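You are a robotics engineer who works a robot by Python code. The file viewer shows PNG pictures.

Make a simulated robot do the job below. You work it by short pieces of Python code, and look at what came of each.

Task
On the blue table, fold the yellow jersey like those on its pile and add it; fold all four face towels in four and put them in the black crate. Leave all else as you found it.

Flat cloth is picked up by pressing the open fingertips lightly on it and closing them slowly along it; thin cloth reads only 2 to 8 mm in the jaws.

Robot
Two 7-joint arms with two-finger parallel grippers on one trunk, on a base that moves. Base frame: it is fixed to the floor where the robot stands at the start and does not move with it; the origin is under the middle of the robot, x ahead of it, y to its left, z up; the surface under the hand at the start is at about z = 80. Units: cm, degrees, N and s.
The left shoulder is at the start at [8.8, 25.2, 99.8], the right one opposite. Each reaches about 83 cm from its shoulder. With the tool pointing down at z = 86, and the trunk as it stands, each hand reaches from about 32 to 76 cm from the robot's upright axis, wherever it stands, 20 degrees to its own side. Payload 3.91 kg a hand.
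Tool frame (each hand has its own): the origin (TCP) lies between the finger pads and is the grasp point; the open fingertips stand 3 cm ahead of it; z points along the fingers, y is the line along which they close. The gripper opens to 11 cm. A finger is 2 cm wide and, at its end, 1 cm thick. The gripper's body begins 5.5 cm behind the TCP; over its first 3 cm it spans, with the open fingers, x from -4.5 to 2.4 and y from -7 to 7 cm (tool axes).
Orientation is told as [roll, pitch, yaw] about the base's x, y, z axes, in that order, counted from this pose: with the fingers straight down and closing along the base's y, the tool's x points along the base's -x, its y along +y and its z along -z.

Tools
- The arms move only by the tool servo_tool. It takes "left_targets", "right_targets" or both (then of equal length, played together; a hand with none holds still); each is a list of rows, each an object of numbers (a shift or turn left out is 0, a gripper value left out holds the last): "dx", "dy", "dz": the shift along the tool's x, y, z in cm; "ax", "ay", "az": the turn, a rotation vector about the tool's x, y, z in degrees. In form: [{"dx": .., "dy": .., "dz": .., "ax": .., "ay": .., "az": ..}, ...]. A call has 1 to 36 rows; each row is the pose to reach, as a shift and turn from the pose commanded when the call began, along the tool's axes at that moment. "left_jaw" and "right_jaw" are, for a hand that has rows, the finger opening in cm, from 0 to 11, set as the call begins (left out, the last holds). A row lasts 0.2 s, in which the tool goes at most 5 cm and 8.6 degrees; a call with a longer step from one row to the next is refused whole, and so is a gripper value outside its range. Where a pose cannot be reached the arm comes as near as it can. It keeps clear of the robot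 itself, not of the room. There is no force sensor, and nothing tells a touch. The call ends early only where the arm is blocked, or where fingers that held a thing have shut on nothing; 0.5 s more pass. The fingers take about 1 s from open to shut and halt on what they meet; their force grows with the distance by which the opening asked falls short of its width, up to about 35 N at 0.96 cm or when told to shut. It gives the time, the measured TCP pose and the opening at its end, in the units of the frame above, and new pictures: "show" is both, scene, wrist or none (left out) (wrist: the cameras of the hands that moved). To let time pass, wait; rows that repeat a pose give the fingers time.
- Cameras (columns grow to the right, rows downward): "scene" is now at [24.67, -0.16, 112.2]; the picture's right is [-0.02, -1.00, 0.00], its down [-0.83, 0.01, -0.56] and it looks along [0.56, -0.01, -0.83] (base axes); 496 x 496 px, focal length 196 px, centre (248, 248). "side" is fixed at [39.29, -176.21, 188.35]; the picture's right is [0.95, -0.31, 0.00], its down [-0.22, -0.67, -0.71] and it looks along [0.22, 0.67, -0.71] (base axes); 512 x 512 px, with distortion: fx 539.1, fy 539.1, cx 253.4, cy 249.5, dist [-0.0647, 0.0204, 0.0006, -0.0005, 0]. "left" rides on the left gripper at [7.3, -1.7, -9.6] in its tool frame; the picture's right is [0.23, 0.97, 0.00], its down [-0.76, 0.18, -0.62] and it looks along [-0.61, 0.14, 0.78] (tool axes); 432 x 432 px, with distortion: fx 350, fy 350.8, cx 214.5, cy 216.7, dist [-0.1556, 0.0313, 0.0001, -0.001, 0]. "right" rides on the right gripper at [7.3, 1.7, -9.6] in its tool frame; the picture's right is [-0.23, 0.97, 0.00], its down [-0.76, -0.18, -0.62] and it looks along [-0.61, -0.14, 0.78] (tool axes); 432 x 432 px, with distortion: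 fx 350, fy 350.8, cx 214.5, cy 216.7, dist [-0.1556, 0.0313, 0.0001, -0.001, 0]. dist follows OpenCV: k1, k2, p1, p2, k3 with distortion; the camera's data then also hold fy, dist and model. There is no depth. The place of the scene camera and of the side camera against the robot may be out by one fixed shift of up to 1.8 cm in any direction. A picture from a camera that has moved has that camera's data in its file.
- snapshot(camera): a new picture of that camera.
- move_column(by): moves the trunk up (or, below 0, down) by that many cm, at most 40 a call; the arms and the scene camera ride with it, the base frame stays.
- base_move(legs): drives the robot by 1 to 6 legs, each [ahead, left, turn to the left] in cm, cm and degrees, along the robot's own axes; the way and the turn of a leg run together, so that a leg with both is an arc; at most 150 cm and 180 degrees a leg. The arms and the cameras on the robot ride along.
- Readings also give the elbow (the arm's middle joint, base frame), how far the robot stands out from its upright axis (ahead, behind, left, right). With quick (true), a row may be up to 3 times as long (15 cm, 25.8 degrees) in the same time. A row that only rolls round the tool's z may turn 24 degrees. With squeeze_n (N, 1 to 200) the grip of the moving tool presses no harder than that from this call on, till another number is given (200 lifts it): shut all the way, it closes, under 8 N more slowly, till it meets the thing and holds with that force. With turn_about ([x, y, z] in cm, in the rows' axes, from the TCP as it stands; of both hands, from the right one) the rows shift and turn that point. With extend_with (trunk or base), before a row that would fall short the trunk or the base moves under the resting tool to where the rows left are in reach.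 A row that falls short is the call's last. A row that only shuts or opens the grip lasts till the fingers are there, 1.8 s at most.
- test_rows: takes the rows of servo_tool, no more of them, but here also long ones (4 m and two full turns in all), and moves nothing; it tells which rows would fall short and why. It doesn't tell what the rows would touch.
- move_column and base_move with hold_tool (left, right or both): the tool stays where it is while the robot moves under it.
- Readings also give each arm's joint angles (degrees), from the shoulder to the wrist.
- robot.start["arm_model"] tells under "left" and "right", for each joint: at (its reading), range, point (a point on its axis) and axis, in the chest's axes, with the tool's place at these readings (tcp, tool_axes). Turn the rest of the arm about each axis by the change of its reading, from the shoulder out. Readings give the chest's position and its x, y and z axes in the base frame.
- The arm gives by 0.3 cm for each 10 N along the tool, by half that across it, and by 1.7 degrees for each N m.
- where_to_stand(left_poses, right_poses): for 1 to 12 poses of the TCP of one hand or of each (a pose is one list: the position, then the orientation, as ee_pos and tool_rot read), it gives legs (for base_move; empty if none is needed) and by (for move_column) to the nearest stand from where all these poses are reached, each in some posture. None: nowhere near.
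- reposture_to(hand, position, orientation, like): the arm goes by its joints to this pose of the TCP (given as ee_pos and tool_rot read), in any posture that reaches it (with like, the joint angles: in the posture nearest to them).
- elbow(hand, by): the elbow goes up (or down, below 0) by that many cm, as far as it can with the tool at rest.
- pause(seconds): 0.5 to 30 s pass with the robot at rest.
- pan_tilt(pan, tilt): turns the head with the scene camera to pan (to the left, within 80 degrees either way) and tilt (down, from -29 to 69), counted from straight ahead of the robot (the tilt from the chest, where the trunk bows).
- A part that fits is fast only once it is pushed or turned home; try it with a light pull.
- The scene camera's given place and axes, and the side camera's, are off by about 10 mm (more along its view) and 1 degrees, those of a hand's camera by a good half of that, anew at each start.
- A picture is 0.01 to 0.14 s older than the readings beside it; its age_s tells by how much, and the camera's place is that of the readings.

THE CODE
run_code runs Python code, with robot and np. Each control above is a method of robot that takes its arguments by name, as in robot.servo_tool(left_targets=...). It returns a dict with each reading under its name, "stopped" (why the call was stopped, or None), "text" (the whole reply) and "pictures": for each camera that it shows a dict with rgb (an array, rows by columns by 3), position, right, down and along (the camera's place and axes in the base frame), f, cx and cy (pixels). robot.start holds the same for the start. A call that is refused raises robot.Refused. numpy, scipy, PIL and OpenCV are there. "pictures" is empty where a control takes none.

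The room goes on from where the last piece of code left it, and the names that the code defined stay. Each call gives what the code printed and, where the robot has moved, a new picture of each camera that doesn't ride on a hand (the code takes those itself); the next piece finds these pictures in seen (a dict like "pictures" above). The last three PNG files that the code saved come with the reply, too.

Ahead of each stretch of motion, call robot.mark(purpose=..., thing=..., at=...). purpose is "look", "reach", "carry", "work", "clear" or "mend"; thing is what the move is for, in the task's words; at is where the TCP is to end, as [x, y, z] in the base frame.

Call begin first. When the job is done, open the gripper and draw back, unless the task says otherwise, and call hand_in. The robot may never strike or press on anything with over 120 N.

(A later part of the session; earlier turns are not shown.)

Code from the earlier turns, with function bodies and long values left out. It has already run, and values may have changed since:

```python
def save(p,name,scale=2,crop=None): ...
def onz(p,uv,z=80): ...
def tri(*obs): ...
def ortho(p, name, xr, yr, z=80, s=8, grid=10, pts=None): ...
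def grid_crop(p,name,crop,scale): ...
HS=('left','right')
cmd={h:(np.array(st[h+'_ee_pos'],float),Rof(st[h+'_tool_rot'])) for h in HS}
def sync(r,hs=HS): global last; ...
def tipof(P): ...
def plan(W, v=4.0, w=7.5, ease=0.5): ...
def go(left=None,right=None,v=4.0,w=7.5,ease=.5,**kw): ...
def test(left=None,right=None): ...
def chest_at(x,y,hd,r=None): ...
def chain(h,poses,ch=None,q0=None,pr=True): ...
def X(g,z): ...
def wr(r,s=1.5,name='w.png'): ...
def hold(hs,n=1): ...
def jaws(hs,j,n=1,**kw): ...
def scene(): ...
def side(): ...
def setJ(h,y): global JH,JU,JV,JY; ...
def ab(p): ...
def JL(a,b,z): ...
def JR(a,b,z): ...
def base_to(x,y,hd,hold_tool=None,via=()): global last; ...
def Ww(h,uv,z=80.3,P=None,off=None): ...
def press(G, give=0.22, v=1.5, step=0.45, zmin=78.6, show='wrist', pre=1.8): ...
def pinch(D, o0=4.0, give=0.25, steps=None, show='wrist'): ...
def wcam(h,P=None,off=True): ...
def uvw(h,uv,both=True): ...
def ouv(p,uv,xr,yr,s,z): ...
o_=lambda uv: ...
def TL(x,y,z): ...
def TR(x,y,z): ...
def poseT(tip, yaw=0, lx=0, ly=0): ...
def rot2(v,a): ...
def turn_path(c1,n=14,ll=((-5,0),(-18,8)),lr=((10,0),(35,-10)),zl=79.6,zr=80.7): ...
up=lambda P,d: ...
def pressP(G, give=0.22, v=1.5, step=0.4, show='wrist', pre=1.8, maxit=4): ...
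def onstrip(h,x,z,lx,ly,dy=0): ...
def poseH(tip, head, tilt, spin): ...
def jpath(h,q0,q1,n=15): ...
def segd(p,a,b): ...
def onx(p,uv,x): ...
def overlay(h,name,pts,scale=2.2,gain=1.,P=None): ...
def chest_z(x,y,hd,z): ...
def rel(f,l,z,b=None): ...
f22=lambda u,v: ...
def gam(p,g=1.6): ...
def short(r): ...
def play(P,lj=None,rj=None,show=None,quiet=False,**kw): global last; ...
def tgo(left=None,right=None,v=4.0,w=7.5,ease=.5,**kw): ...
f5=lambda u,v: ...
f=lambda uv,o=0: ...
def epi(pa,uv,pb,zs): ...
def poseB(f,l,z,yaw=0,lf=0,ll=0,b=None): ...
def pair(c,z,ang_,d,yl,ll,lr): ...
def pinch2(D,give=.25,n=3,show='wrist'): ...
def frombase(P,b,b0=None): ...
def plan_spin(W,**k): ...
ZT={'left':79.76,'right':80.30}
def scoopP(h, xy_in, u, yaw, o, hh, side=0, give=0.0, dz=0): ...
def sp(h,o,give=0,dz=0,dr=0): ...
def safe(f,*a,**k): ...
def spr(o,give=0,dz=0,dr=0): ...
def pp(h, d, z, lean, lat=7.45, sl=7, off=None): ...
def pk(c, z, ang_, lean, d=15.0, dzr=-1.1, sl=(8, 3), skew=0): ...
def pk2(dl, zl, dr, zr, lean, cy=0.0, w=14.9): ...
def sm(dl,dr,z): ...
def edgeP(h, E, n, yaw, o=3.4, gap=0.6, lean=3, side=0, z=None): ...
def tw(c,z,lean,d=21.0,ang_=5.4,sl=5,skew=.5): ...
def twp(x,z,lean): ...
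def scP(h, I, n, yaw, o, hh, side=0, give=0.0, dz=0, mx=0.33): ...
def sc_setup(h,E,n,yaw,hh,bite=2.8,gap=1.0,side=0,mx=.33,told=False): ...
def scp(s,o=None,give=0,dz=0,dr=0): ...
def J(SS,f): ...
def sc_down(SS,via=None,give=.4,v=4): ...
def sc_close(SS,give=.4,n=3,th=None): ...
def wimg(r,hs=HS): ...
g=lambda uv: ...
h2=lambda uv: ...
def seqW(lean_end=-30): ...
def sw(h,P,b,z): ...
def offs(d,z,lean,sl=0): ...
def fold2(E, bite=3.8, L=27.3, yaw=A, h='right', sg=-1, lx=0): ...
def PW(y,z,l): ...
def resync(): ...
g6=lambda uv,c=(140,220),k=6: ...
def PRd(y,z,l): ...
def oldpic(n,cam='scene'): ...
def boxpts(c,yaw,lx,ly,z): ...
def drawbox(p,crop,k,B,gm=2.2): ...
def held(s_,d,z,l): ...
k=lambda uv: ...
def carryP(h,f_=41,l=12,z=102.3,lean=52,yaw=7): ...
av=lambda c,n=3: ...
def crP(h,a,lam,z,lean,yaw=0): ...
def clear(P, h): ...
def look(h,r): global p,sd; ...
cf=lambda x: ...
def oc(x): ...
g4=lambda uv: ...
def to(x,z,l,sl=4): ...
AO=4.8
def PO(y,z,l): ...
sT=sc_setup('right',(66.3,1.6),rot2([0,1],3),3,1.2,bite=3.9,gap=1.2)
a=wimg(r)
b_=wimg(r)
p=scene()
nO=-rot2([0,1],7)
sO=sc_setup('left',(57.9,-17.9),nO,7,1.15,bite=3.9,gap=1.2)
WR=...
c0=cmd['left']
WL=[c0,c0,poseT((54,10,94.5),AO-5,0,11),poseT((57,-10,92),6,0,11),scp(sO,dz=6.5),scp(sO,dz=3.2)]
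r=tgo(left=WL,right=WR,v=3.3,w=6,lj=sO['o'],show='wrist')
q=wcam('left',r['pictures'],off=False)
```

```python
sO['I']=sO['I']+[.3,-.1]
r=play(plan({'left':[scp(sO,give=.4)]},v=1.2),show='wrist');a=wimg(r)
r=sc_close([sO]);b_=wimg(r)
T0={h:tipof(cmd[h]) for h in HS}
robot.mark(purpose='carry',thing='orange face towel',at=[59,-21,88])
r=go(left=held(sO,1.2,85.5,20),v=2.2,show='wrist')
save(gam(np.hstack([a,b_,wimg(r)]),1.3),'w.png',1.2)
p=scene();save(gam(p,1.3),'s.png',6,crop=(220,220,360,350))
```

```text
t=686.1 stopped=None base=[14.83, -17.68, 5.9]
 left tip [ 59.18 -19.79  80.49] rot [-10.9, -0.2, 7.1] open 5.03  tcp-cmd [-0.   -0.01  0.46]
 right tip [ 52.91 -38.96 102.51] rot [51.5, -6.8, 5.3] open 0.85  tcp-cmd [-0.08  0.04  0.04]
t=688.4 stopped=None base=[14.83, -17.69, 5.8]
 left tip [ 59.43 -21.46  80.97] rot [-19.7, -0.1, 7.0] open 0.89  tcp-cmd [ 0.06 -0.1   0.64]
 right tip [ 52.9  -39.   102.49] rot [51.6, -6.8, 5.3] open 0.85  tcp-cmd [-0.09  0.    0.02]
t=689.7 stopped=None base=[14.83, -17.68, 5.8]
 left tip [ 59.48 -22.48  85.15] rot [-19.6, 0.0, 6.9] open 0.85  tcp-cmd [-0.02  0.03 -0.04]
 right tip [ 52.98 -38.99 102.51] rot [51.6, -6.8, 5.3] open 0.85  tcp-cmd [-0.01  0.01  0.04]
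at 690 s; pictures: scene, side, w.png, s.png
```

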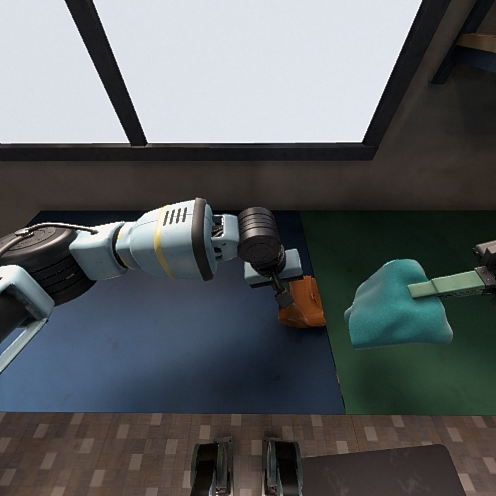

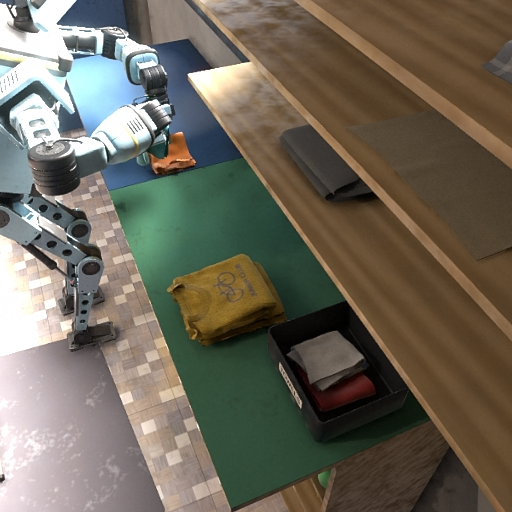

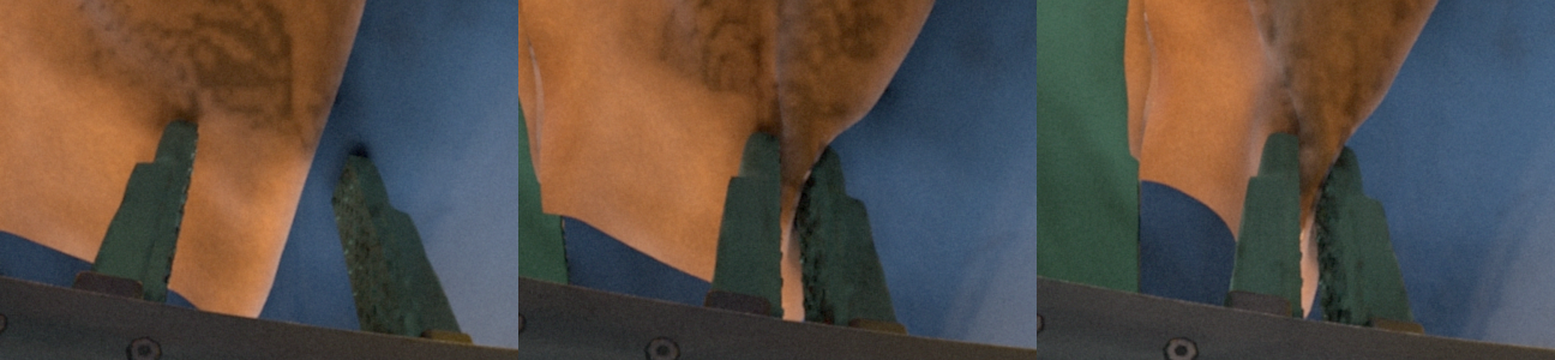

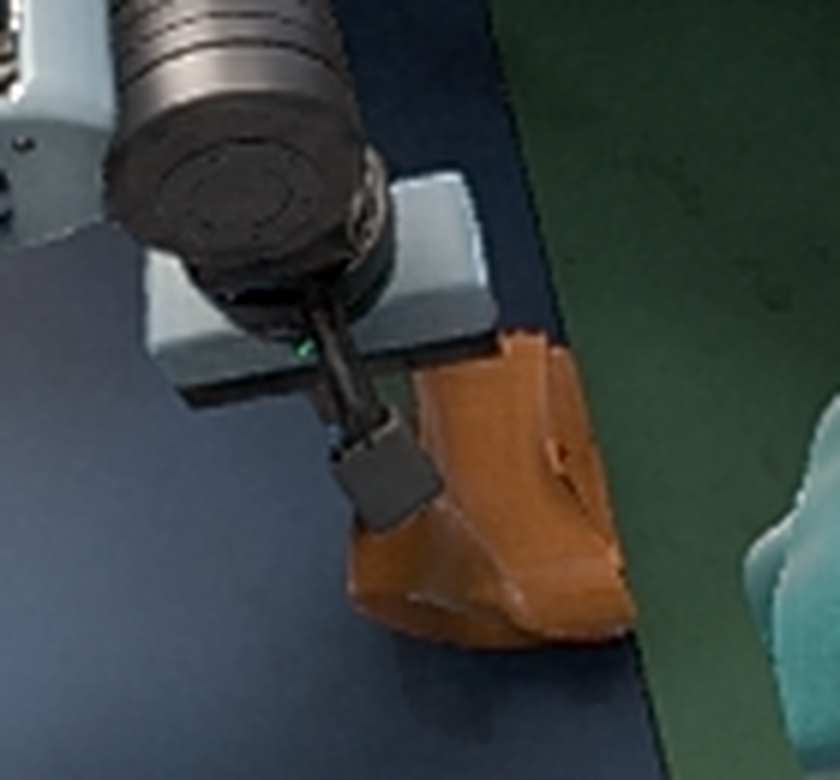

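```python
robot.mark(purpose='carry',thing='teal and orange face towels',at=[60,-112,104])
r=tgo(left=[held(sO,3.3,91,22),poseT((58.5,-19,98.5),7,0,32),carryP('left',42,12,yaw=4)],v=3,w=6,show='wrist');wr(r)
print(r['left_elbow'],r['right_elbow'],r['stands out'])
if min(r['left_opening'],r['right_opening'])>.6:
    r=base_to(17,-106,-7,via=[(9.5,-72,-4)])
print(r['left_elbow'],r['right_elbow'],r['stands out'])
p=scene();save(gam(p,1.6),'s.png',2)
```

```text
t=692.7 stopped=None base=[14.83, -17.69, 5.8]
 left tip [ 55.32  -1.49 101.98] rot [-51.7, -0.2, 9.8] open 0.84  tcp-cmd [-0.09 -0.   -0.01]
 right tip [ 52.97 -39.   102.49] rot [51.6, -6.8, 5.3] open 0.85  tcp-cmd [-0.02  0.    0.02]
[32.39, 37.8, 108.09] [28.31, -74.71, 118.8] [46.0, 28.0, 61.0, 66.0]
[[-6.189949503904744, -54.28572878914716, -9.8], [10.72545221629831, -33.12841178014256, -3.0]]
t=701.9 stopped=None base=[17.56, -105.18, -7.3]
 left tip [ 60.05 -99.   101.97] rot [-52.0, 0.1, -3.0] open 0.84  tcp-cmd [0. 0. 0.]
 right tip [  49.38 -134.99  102.56] rot [51.6, -6.7, -7.7] open 0.85  tcp-cmd [0. 0. 0.]
[46.4, -55.51, 108.08] [17.32, -164.21, 118.91] [46.0, 28.0, 61.0, 66.0]
at 703 s; pictures: scene, side, w.png, s.png
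```

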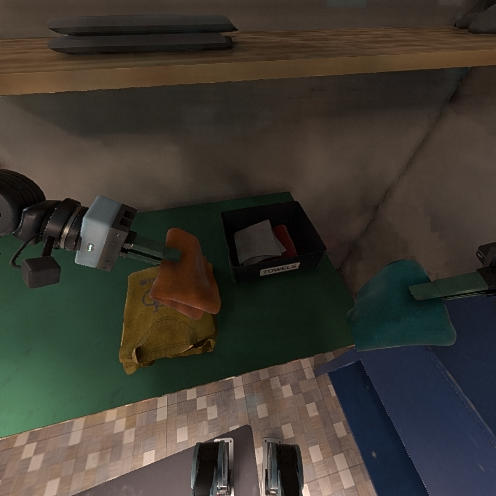

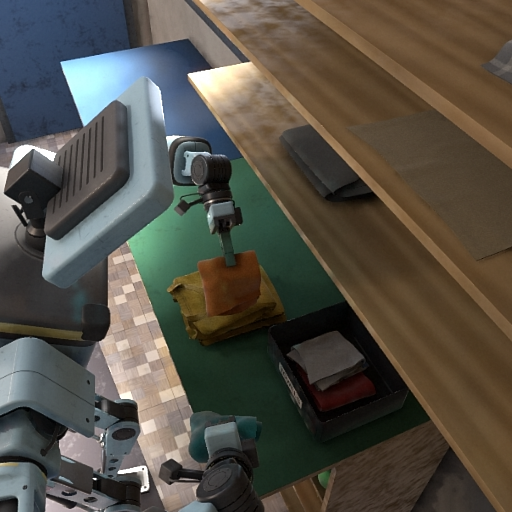

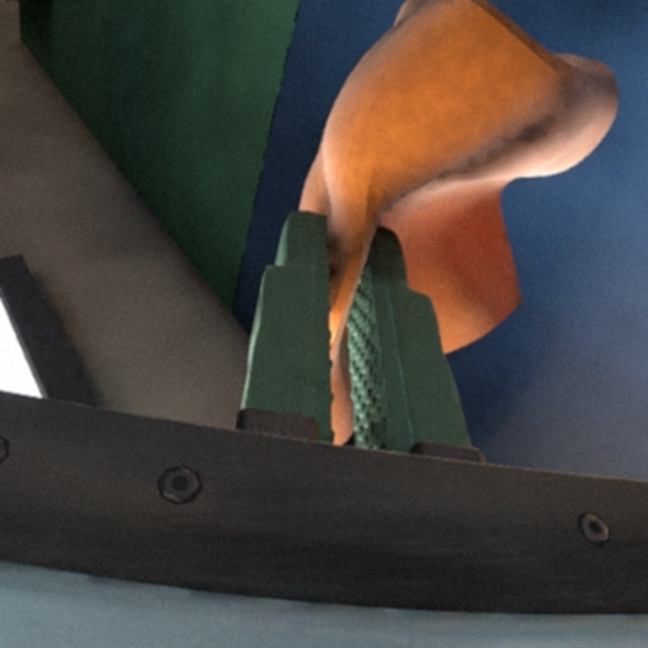

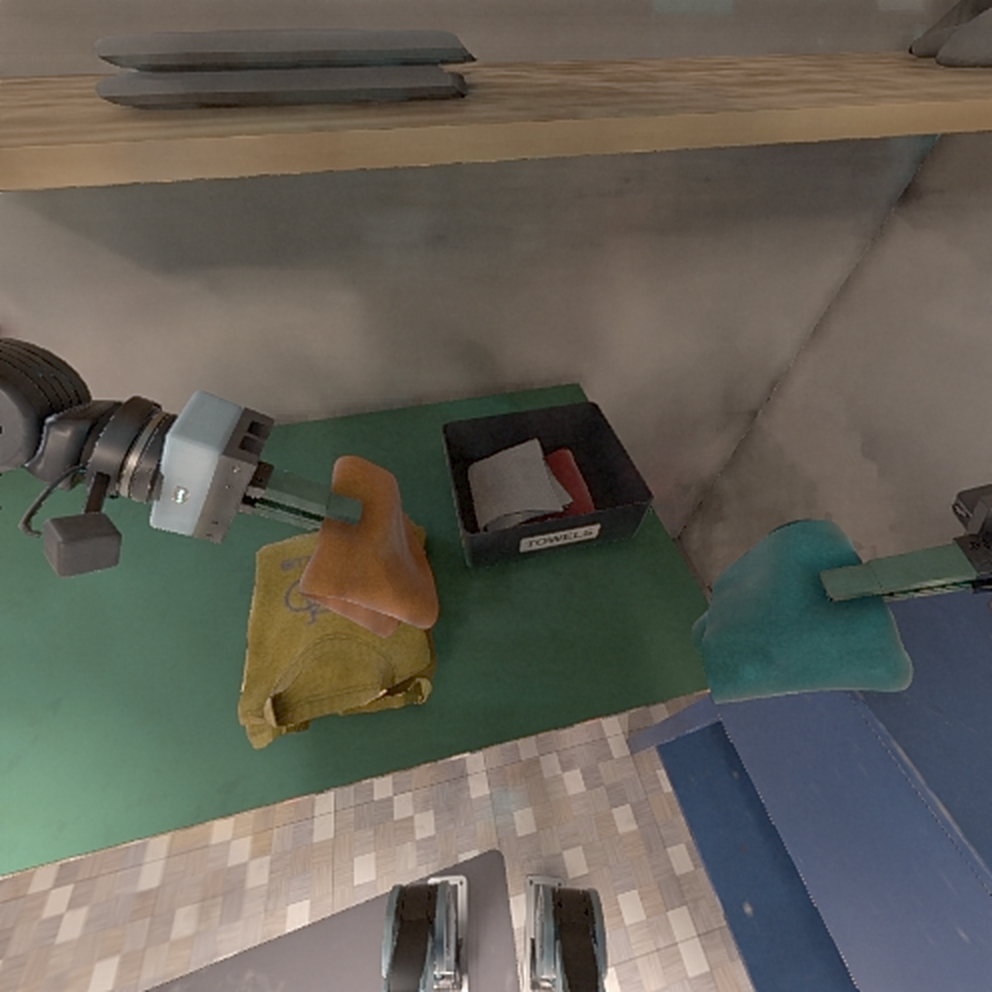

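```python
p=scene();sd=side();p['rgb']=av('scene',4);sd['rgb']=av('side',4)
PW_={h:robot.snapshot(camera=h)['pictures'][h] for h in HS};ql=wcam('left',PW_);qr=wcam('right',PW_)
grid_crop(dict(rgb=gam(p,2.0)),'a.png',(215,195,335,290),9)
grid_crop(dict(rgb=gam(sd,1.9)),'c.png',(265,300,410,440),7)
save(gam(np.hstack([PW_[h]['rgb'] for h in HS]),1.8),'w.png',1.5)
```

```text
at 704 s; pictures: a.png, c.png, w.png
```

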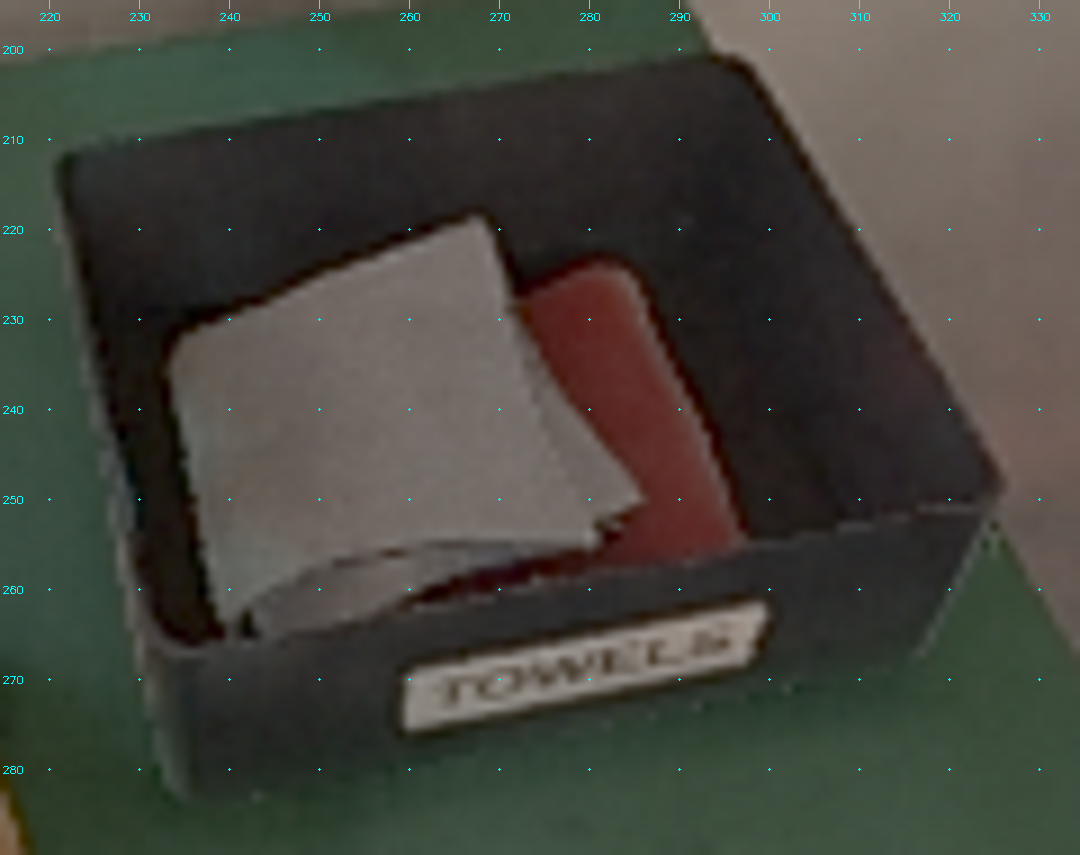

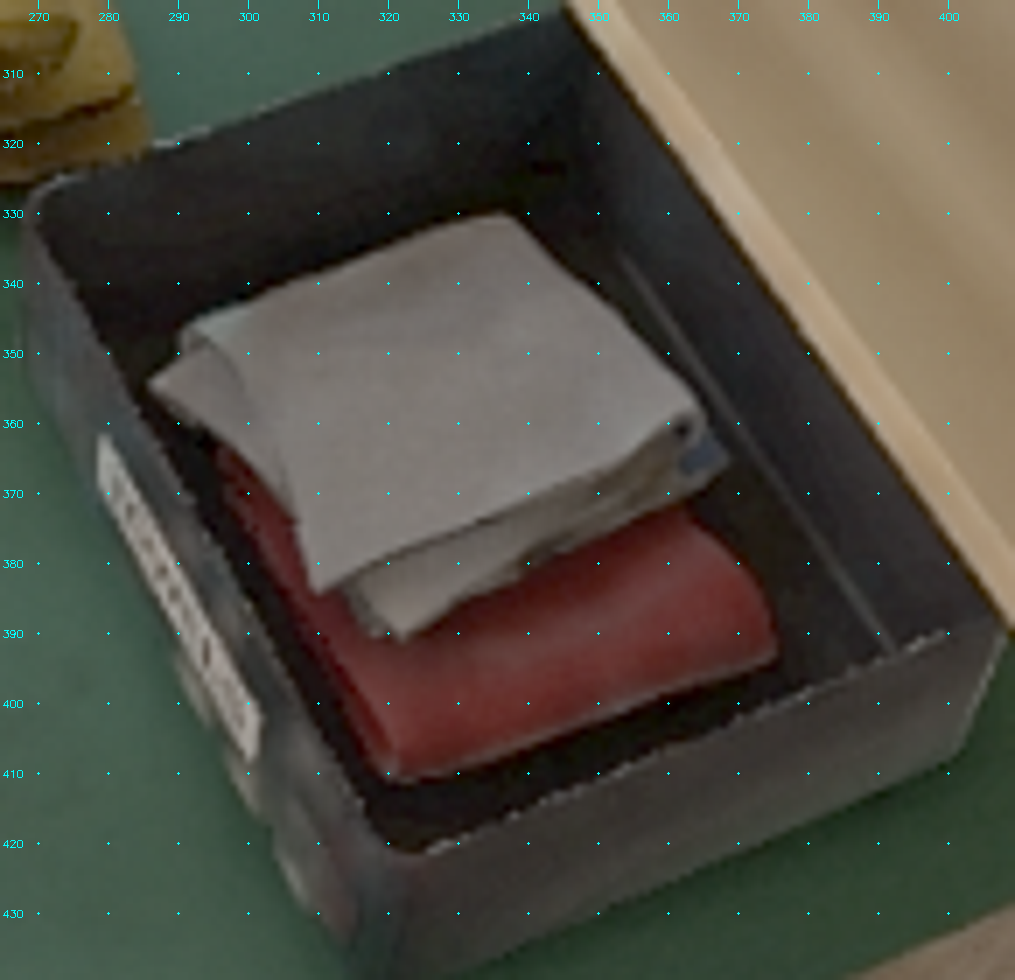

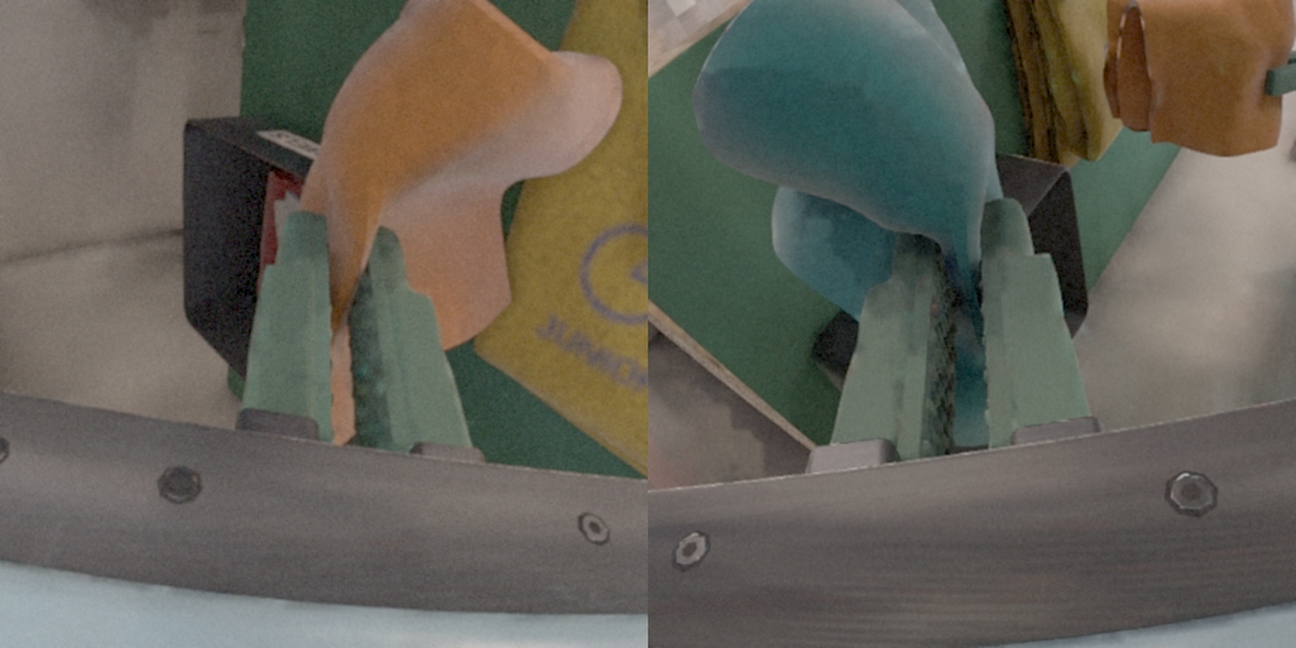

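```python
for nm,a,b in [('white far right',(268,218),(364,358)),('white near right',(281,255),(310.5,384)),('white inner corner',(286,250.5),(321.5,391)),('white far left',(234,232),(335,330)),('white near left',(240,265),(291,347)),('red far right',(284,224),(375,390)),('rim NR',(325.5,249),(320,421.5)),('rim NL',(232,267),(269,327))]:
    x,e=tri((p,a),(sd,b));print(nm,cf(x),np.round(e,2))
WR=[crP('right',-12,6,102.8,55,-4),crP('right',0,-1.5,102,57),crP('right',.3,-5.3,98.5,47),crP('right',.3,-8.3,95.6,37)]
print([clear(P_,'right') for P_ in plan({'right':WR},3)['right']]);print(test(right=WR))
chain('right',WR)
```

```text
white far right [ 6.7 -1.6 87.1] [0.22 0.22]
white near right [-6.5 -1.7 84.9] [0.12 0.12]
white inner corner [-4.9 -3.9 84.3] [0.14 0.14]
white far left [ 6.   9.6 83.9] [0.27 0.27]
white near left [-5.4 10.1 82.3] [0.01 0.01]
red far right [ 6.7 -7.6 83. ] [0.34 0.34]
rim NR [-10.2 -12.2  89.3] [0.1 0.1]
rim NL [-10.1  12.8  89.3] [0.06 0.06]
[(122.8, 20.1), (122.8, 18.6), (122.9, 17.1), (122.9, 15.9), (122.8, 15.2), (122.7, 14.5), (122.6, 13.7), (122.4, 12.8), (122.2, 12.3), (121.9, 11.8), (121.6, 11.5), (121.2, 11.3), (121.3, 11.6), (120.8, 11.4), (120.5, 10.7), (120.3, 10.3), (120.2, 10.0)]
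every row is in reach
right [  66. -127.  103.] q [ 80.  41. -36.  94. 111. -88.  37.] err 0.0 elbow [  40. -154.  103.] wrist [  66. -145.  116.]
right [  77. -118.  102.] q [ 94.  18. -44.  57. 105. -91.  22.] err 0.0 elbow [  50. -143.  106.] wrist [  79. -137.  114.]
right [  77. -114.   99.] q [ 95.  14. -50.  59.  98. -88.  26.] err 0.0 elbow [  51. -141.  106.] wrist [  79. -130.  114.]
right [  77. -111.   96.] q [ 97.  10. -56.  60.  91. -87.  31.] err 0.0 elbow [  52. -139.  107.] wrist [  78. -125.  114.]
at 704 s; pictures: scene, side
```

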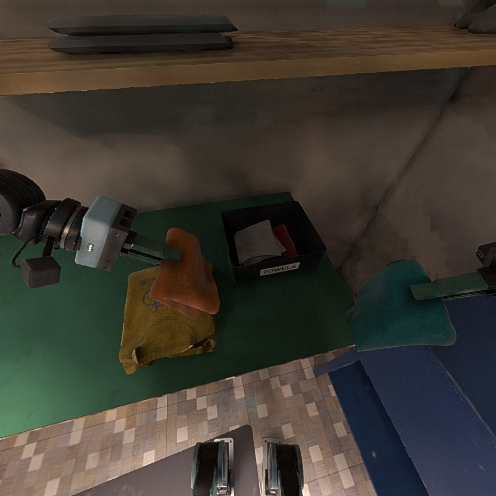

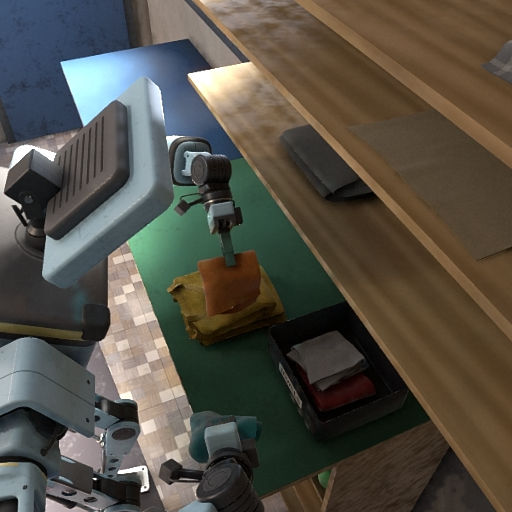

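```python
robot.mark(purpose='carry',thing='teal face towel',at=list(map(float,crP('right',.3,4,87.8,20)[0])))
r=tgo(right=[crP('right',-13,6.5,102.8,55,-4)],v=3,w=6,ease=.3);print(r['right_elbow'])
if r['right_elbow'][2]<116:
    r=tgo(right=WR[1:],v=3,w=6,show='wrist');print(r['right_elbow']);look('right',r)
```

```text
t=706.0 stopped=None base=[17.57, -105.19, -7.3]
 left tip [ 60.05 -98.98 101.97] rot [-52.0, 0.1, -3.0] open 0.84  tcp-cmd [0.   0.02 0.  ]
 right tip [  65.08 -127.23  103.17] rot [54.8, 0.0, 0.9] open 0.87  tcp-cmd [-0.04  0.09 -0.02]
[39.1, -155.69, 103.41]
t=708.7 stopped=None base=[17.57, -105.19, -7.3]
 left tip [ 60.04 -99.   101.98] rot [-52.0, 0.1, -3.0] open 0.84  tcp-cmd [-0.01  0.    0.01]
 right tip [  76.98 -111.36   96.06] rot [37.5, -0.2, 4.9] open 0.85  tcp-cmd [-0.1   0.02  0.04]
[51.51, -139.11, 107.4]
at 709 s; pictures: scene, side, s.png, w.png
```

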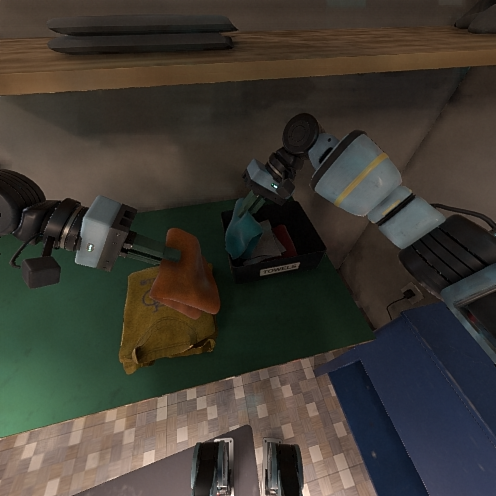

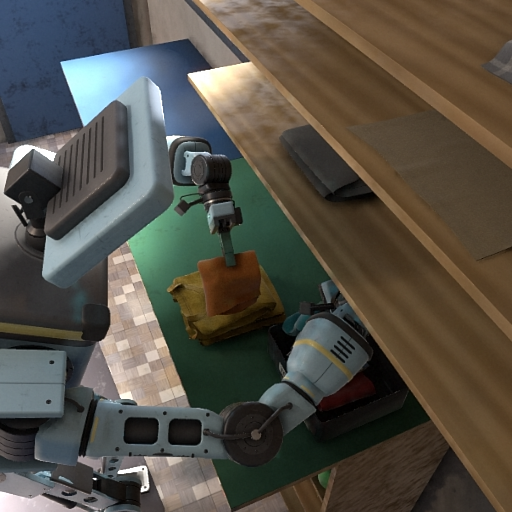

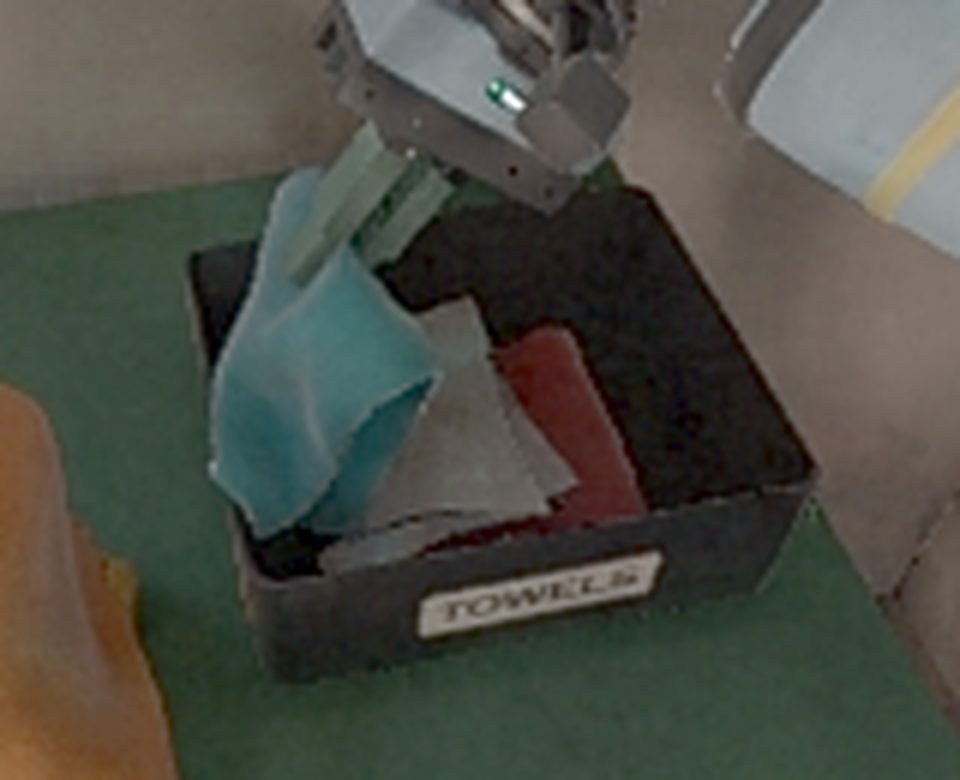

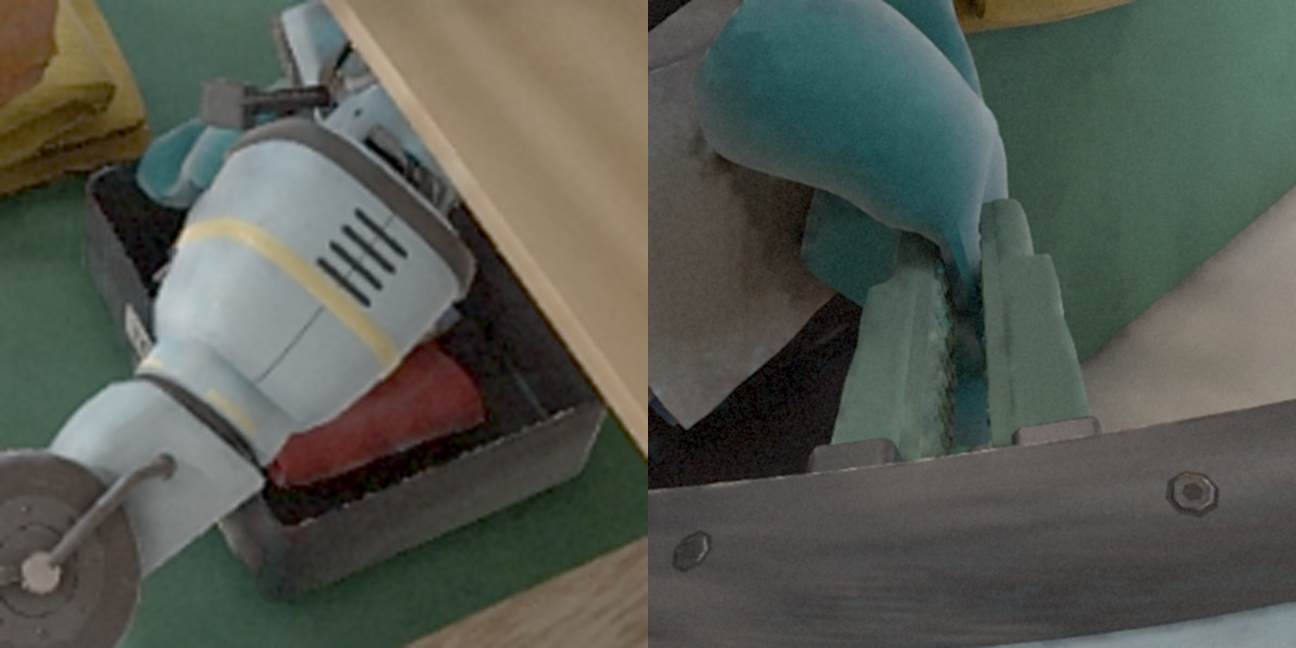

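```python
q=wcam('right',r['pictures'])
for z in (84.5,86,87.5): print(z,cf(onz(q,f((805,260),648),z)))
W2=[crP('right',.5,-7.8,94.6,39),crP('right',.6,-4,93.9,43),crP('right',.6,.3,92.8,41)]
print([clear(P_,'right') for P_ in W2])
r=tgo(right=W2,v=1.8,w=5,show='wrist');look('right',r)
```

```text
84.5 [ 3.8  6.6 84.5]
86 [ 3.1  6.3 86. ]
87.5 [ 2.4  6.  87.5]
[(118.7, 8.8), (117.0, 7.6), (116.4, 5.0)]
t=710.9 stopped=None base=[17.57, -105.19, -7.3]
 left tip [ 60.05 -98.99 101.97] rot [-52.0, 0.1, -3.0] open 0.84  tcp-cmd [0.   0.01 0.  ]
 right tip [  78.05 -119.9    93.26] rot [41.4, 0.0, 4.8] open 0.85  tcp-cmd [-0.08  0.03  0.05]
at 711 s; pictures: scene, side, s.png, w.png
```

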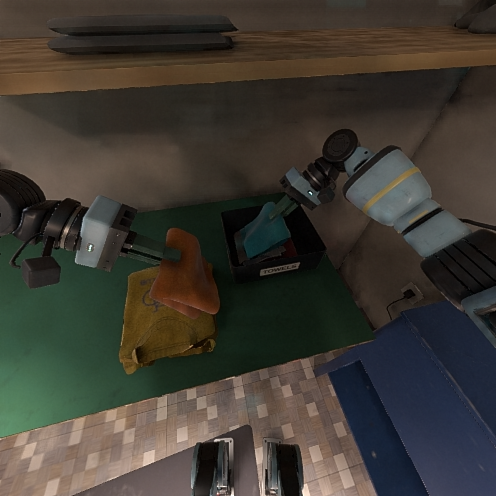

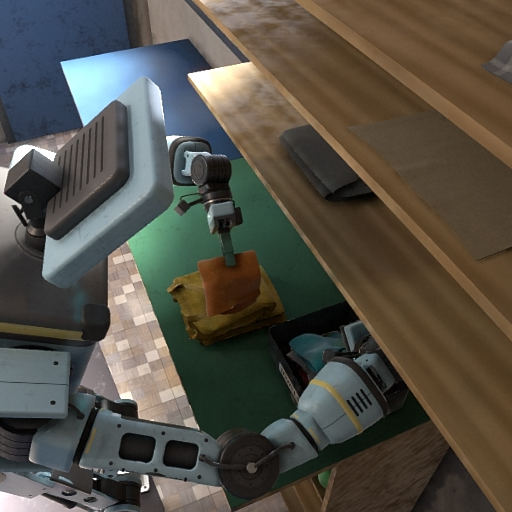

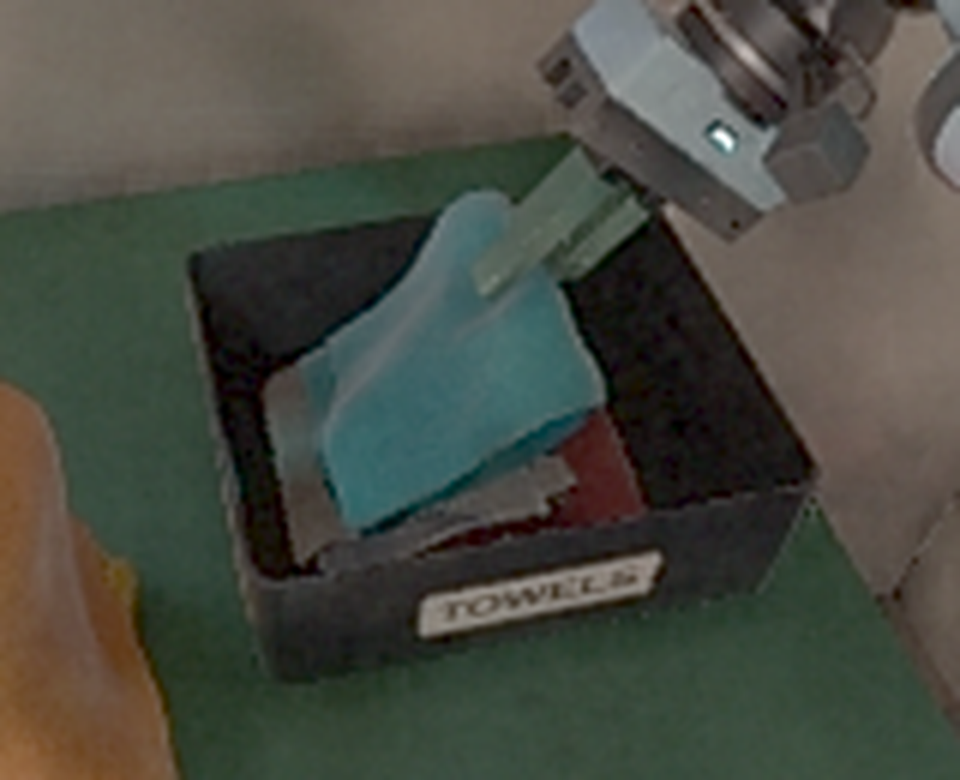

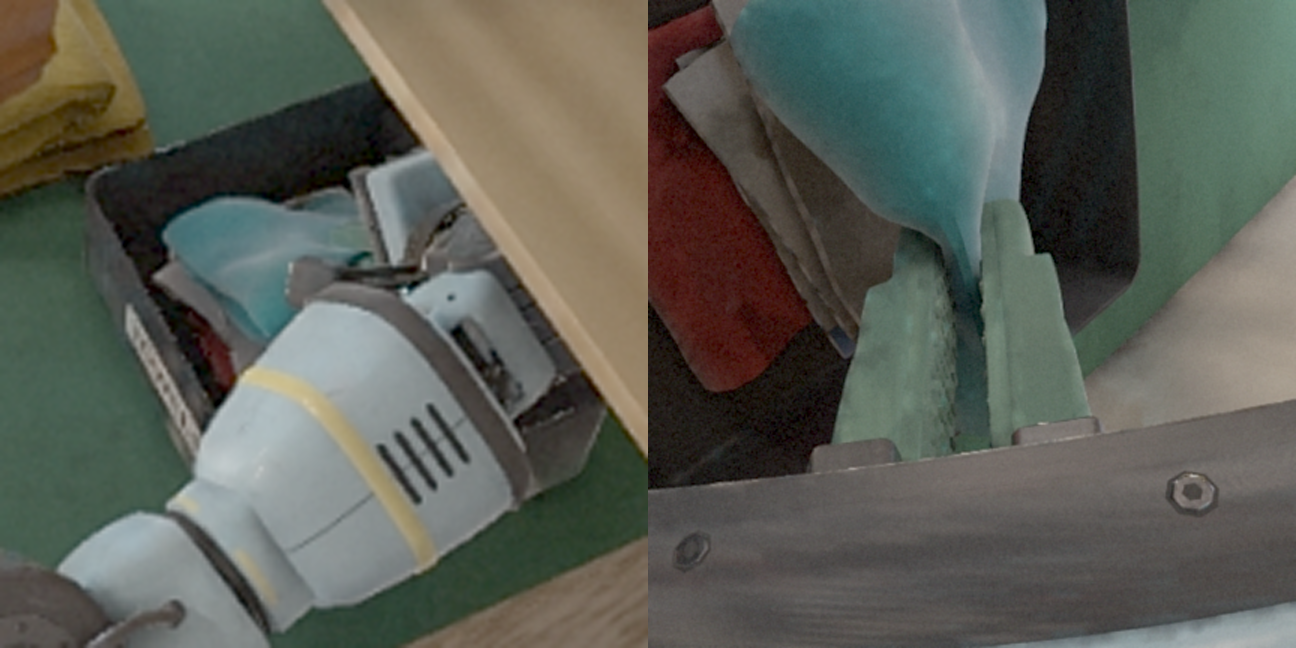

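```python
W3=[crP('right',.6,2.7,90.2,35),crP('right',.6,4.2,87.3,25)]
W4=[crP('right',.6,7,87.8,16),crP('right',.3,7.8,91.5,18),crP('right',-4,9,95,30),crP('right',-19,15,96.5,34,-6)]
print([clear(P_,'right') for P_ in plan({'right':W3+W4},2)['right']]);print(test(right=W3+W4))
r=tgo(right=W3,v=1.8,w=5,quiet=True)
robot.mark(purpose='clear',thing='teal face towel',at=list(map(float,W4[-1][0])))
r=safe(jaws,['right'],3.2,quiet=True)
r=tgo(right=W4,v=3,w=6,show='wrist');look('right',r)
```

```text
[(116.1, 4.5), (115.7, 3.9), (115.1, 3.4), (114.2, 2.7), (114.7, 3.5), (116.0, 5.2), (118.0, 7.3), (119.9, 9.3), (120.9, 10.6), (121.1, 11.3), (121.3, 11.9), (121.5, 12.5), (121.7, 13.0), (121.8, 13.5), (121.8, 14.0), (121.9, 14.4), (121.8, 14.9), (121.8, 15.4), (121.7, 15.8)]
every row is in reach
t=715.8 stopped=None base=[17.56, -105.19, -7.3]
 left tip [ 60.04 -98.97 101.96] rot [-52.0, 0.1, -3.0] open 0.84  tcp-cmd [-0.01  0.03 -0.01]
 right tip [  59.84 -136.22   96.91] rot [33.8, -0.4, -1.0] open 3.25  tcp-cmd [-0.06  0.09  0.01]
at 716 s; pictures: scene, side, s.png, w.png
```

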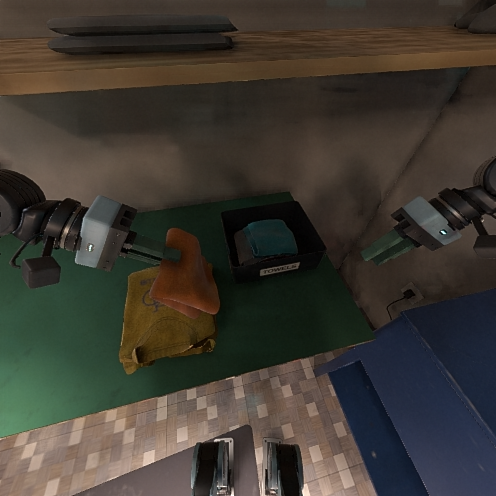

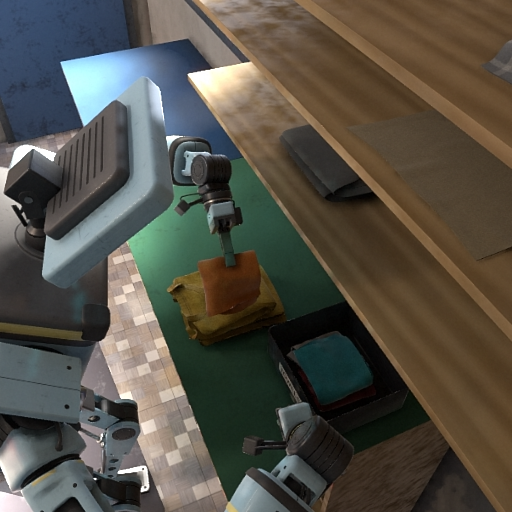

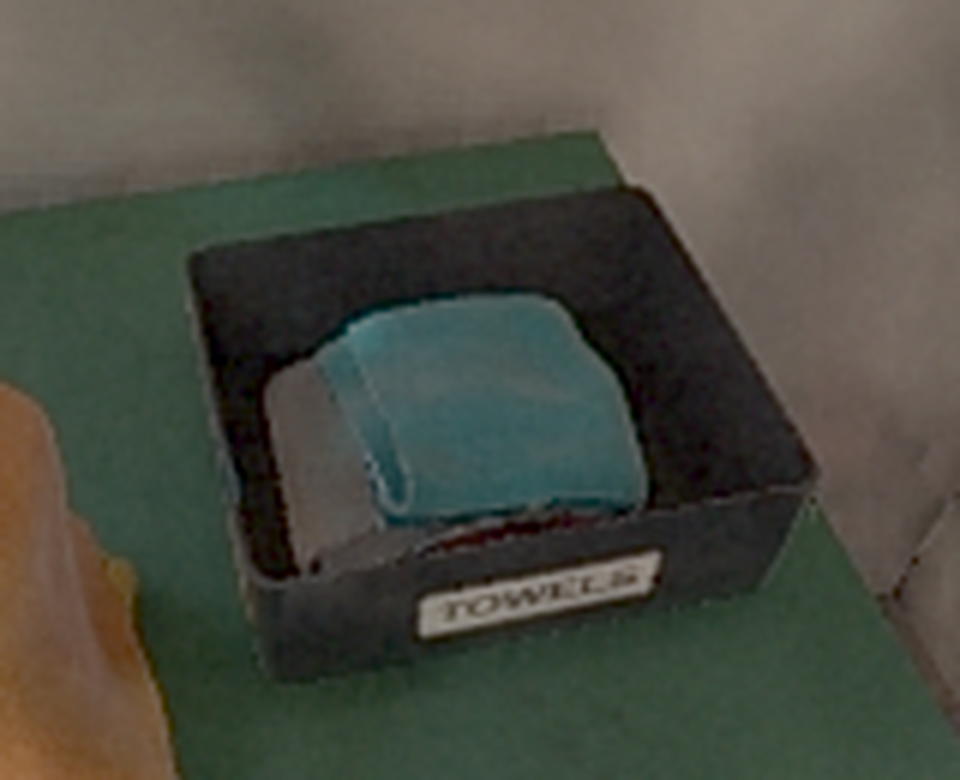

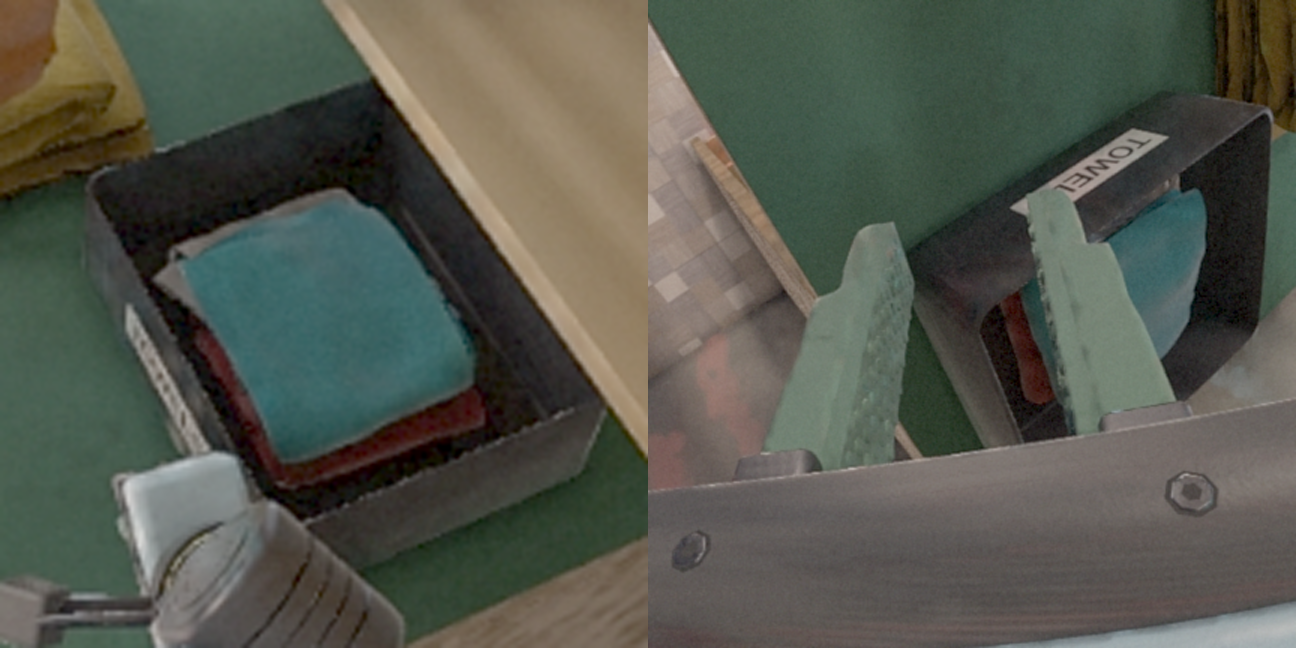

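```python
gs=lambda uv:((uv[0]+.5)*175/648-.5+245,(uv[1]+.5)*175/648-.5+280)
for nm,a,b in [('teal near left',(405,510),(183,262)),('teal far left',(352,322),(355,205)),('teal near right',(645,500),(285,462)),('teal far right',(560,302),(472,365))]:
    x,e=tri((p,g6(a,(190,170))),(sd,gs(b)));print(nm,cf(x),np.round(e,2))
WL=[crP('left',-3,9,102.3,57,-2),crP('left',.5,-1.5,101.7,56),crP('left',.5,-5.5,99.8,49),crP('left',.5,-9,97.6,42)]
print([clear(P_,'left') for P_ in plan({'left':WL},3)['left']]);print(test(left=WL))
robot.mark(purpose='carry',thing='orange face towel',at=list(map(float,crP('left',.5,4.8,88.7,25)[0])))
r=tgo(left=WL,v=3,w=6,show='wrist');look('left',r);print(r['left_elbow'])
```

```text
teal near left [-7.2  5.6 88.2] [0.08 0.08]
teal far left [ 4.5  5.3 88.3] [0.28 0.28]
teal near right [-6.4 -6.7 84.3] [0.11 0.11]
teal far right [ 6.  -6.4 86.1] [0.08 0.08]
[(122.7, 22.6), (122.5, 21.3), (122.2, 19.7), (122.0, 17.8), (121.7, 15.8), (121.4, 13.9), (121.3, 12.3), (121.3, 11.3), (121.1, 11.1), (121.3, 11.7), (121.2, 11.6), (121.1, 11.2), (120.9, 10.8)]
every row is in reach
t=719.1 stopped=None base=[17.57, -105.19, -7.3]
 left tip [  77.93 -128.77   97.33] rot [-42.3, -0.4, 4.8] open 0.82  tcp-cmd [-0.06  0.06  0.02]
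 right tip [  59.84 -136.26   96.93] rot [33.7, -0.3, -1.0] open 3.25  tcp-cmd [-0.05  0.06  0.04]
[58.31, -89.4, 110.29]
at 720 s; pictures: scene, side, s.png, w.png
```

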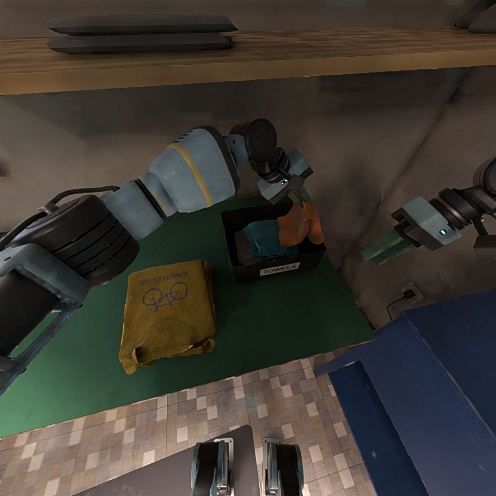

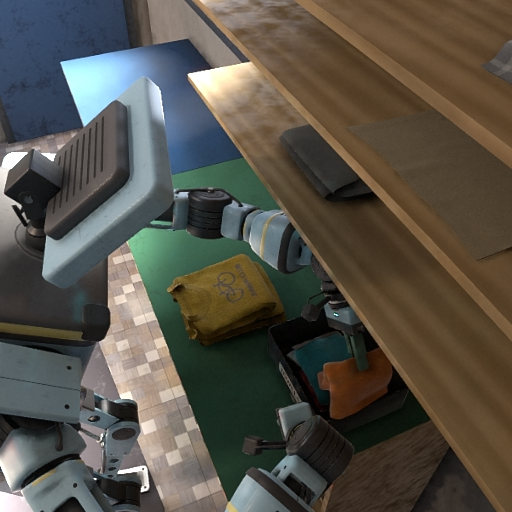

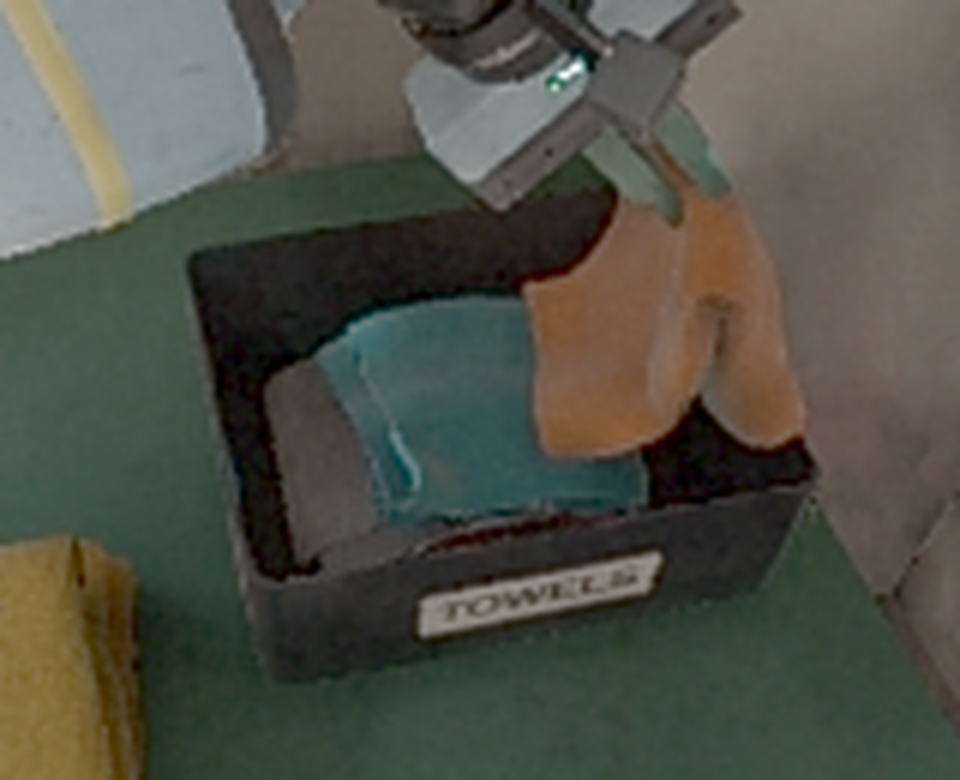

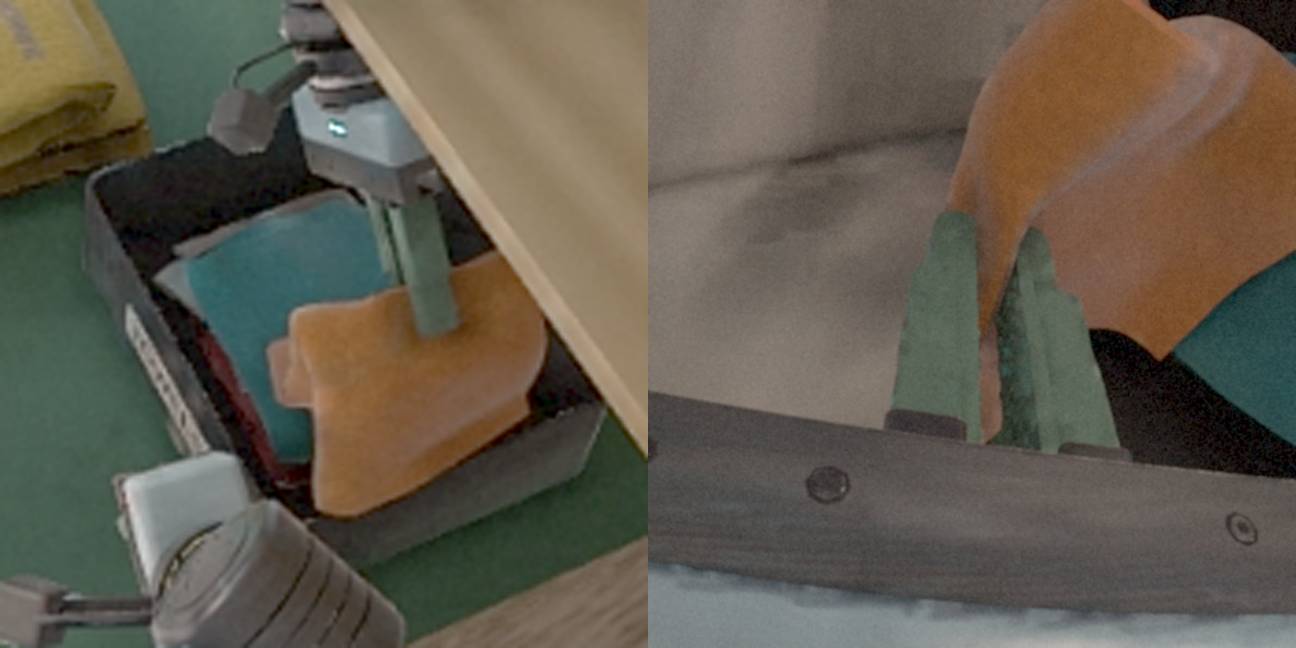

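```python
robot.mark(purpose='mend',thing='orange face towel',at=list(map(float,crP('left',.5,-9.3,100.6,50)[0])))
print(clear(crP('left',.5,-9.3,100.6,50),'left'))
r=tgo(left=crP('left',.5,-9.3,100.6,50),v=2,w=5,show='wrist');look('left',r)
```

```text
(121.7, 12.1)
t=720.4 stopped=None base=[17.57, -105.19, -7.3]
 left tip [  78.03 -129.11  100.32] rot [-49.6, 0.1, 5.2] open 0.82  tcp-cmd [0.02 0.   0.03]
 right tip [  59.82 -136.29   96.92] rot [33.8, -0.3, -1.0] open 3.25  tcp-cmd [-0.07  0.02  0.02]
at 721 s; pictures: scene, side, s.png, w.png
```

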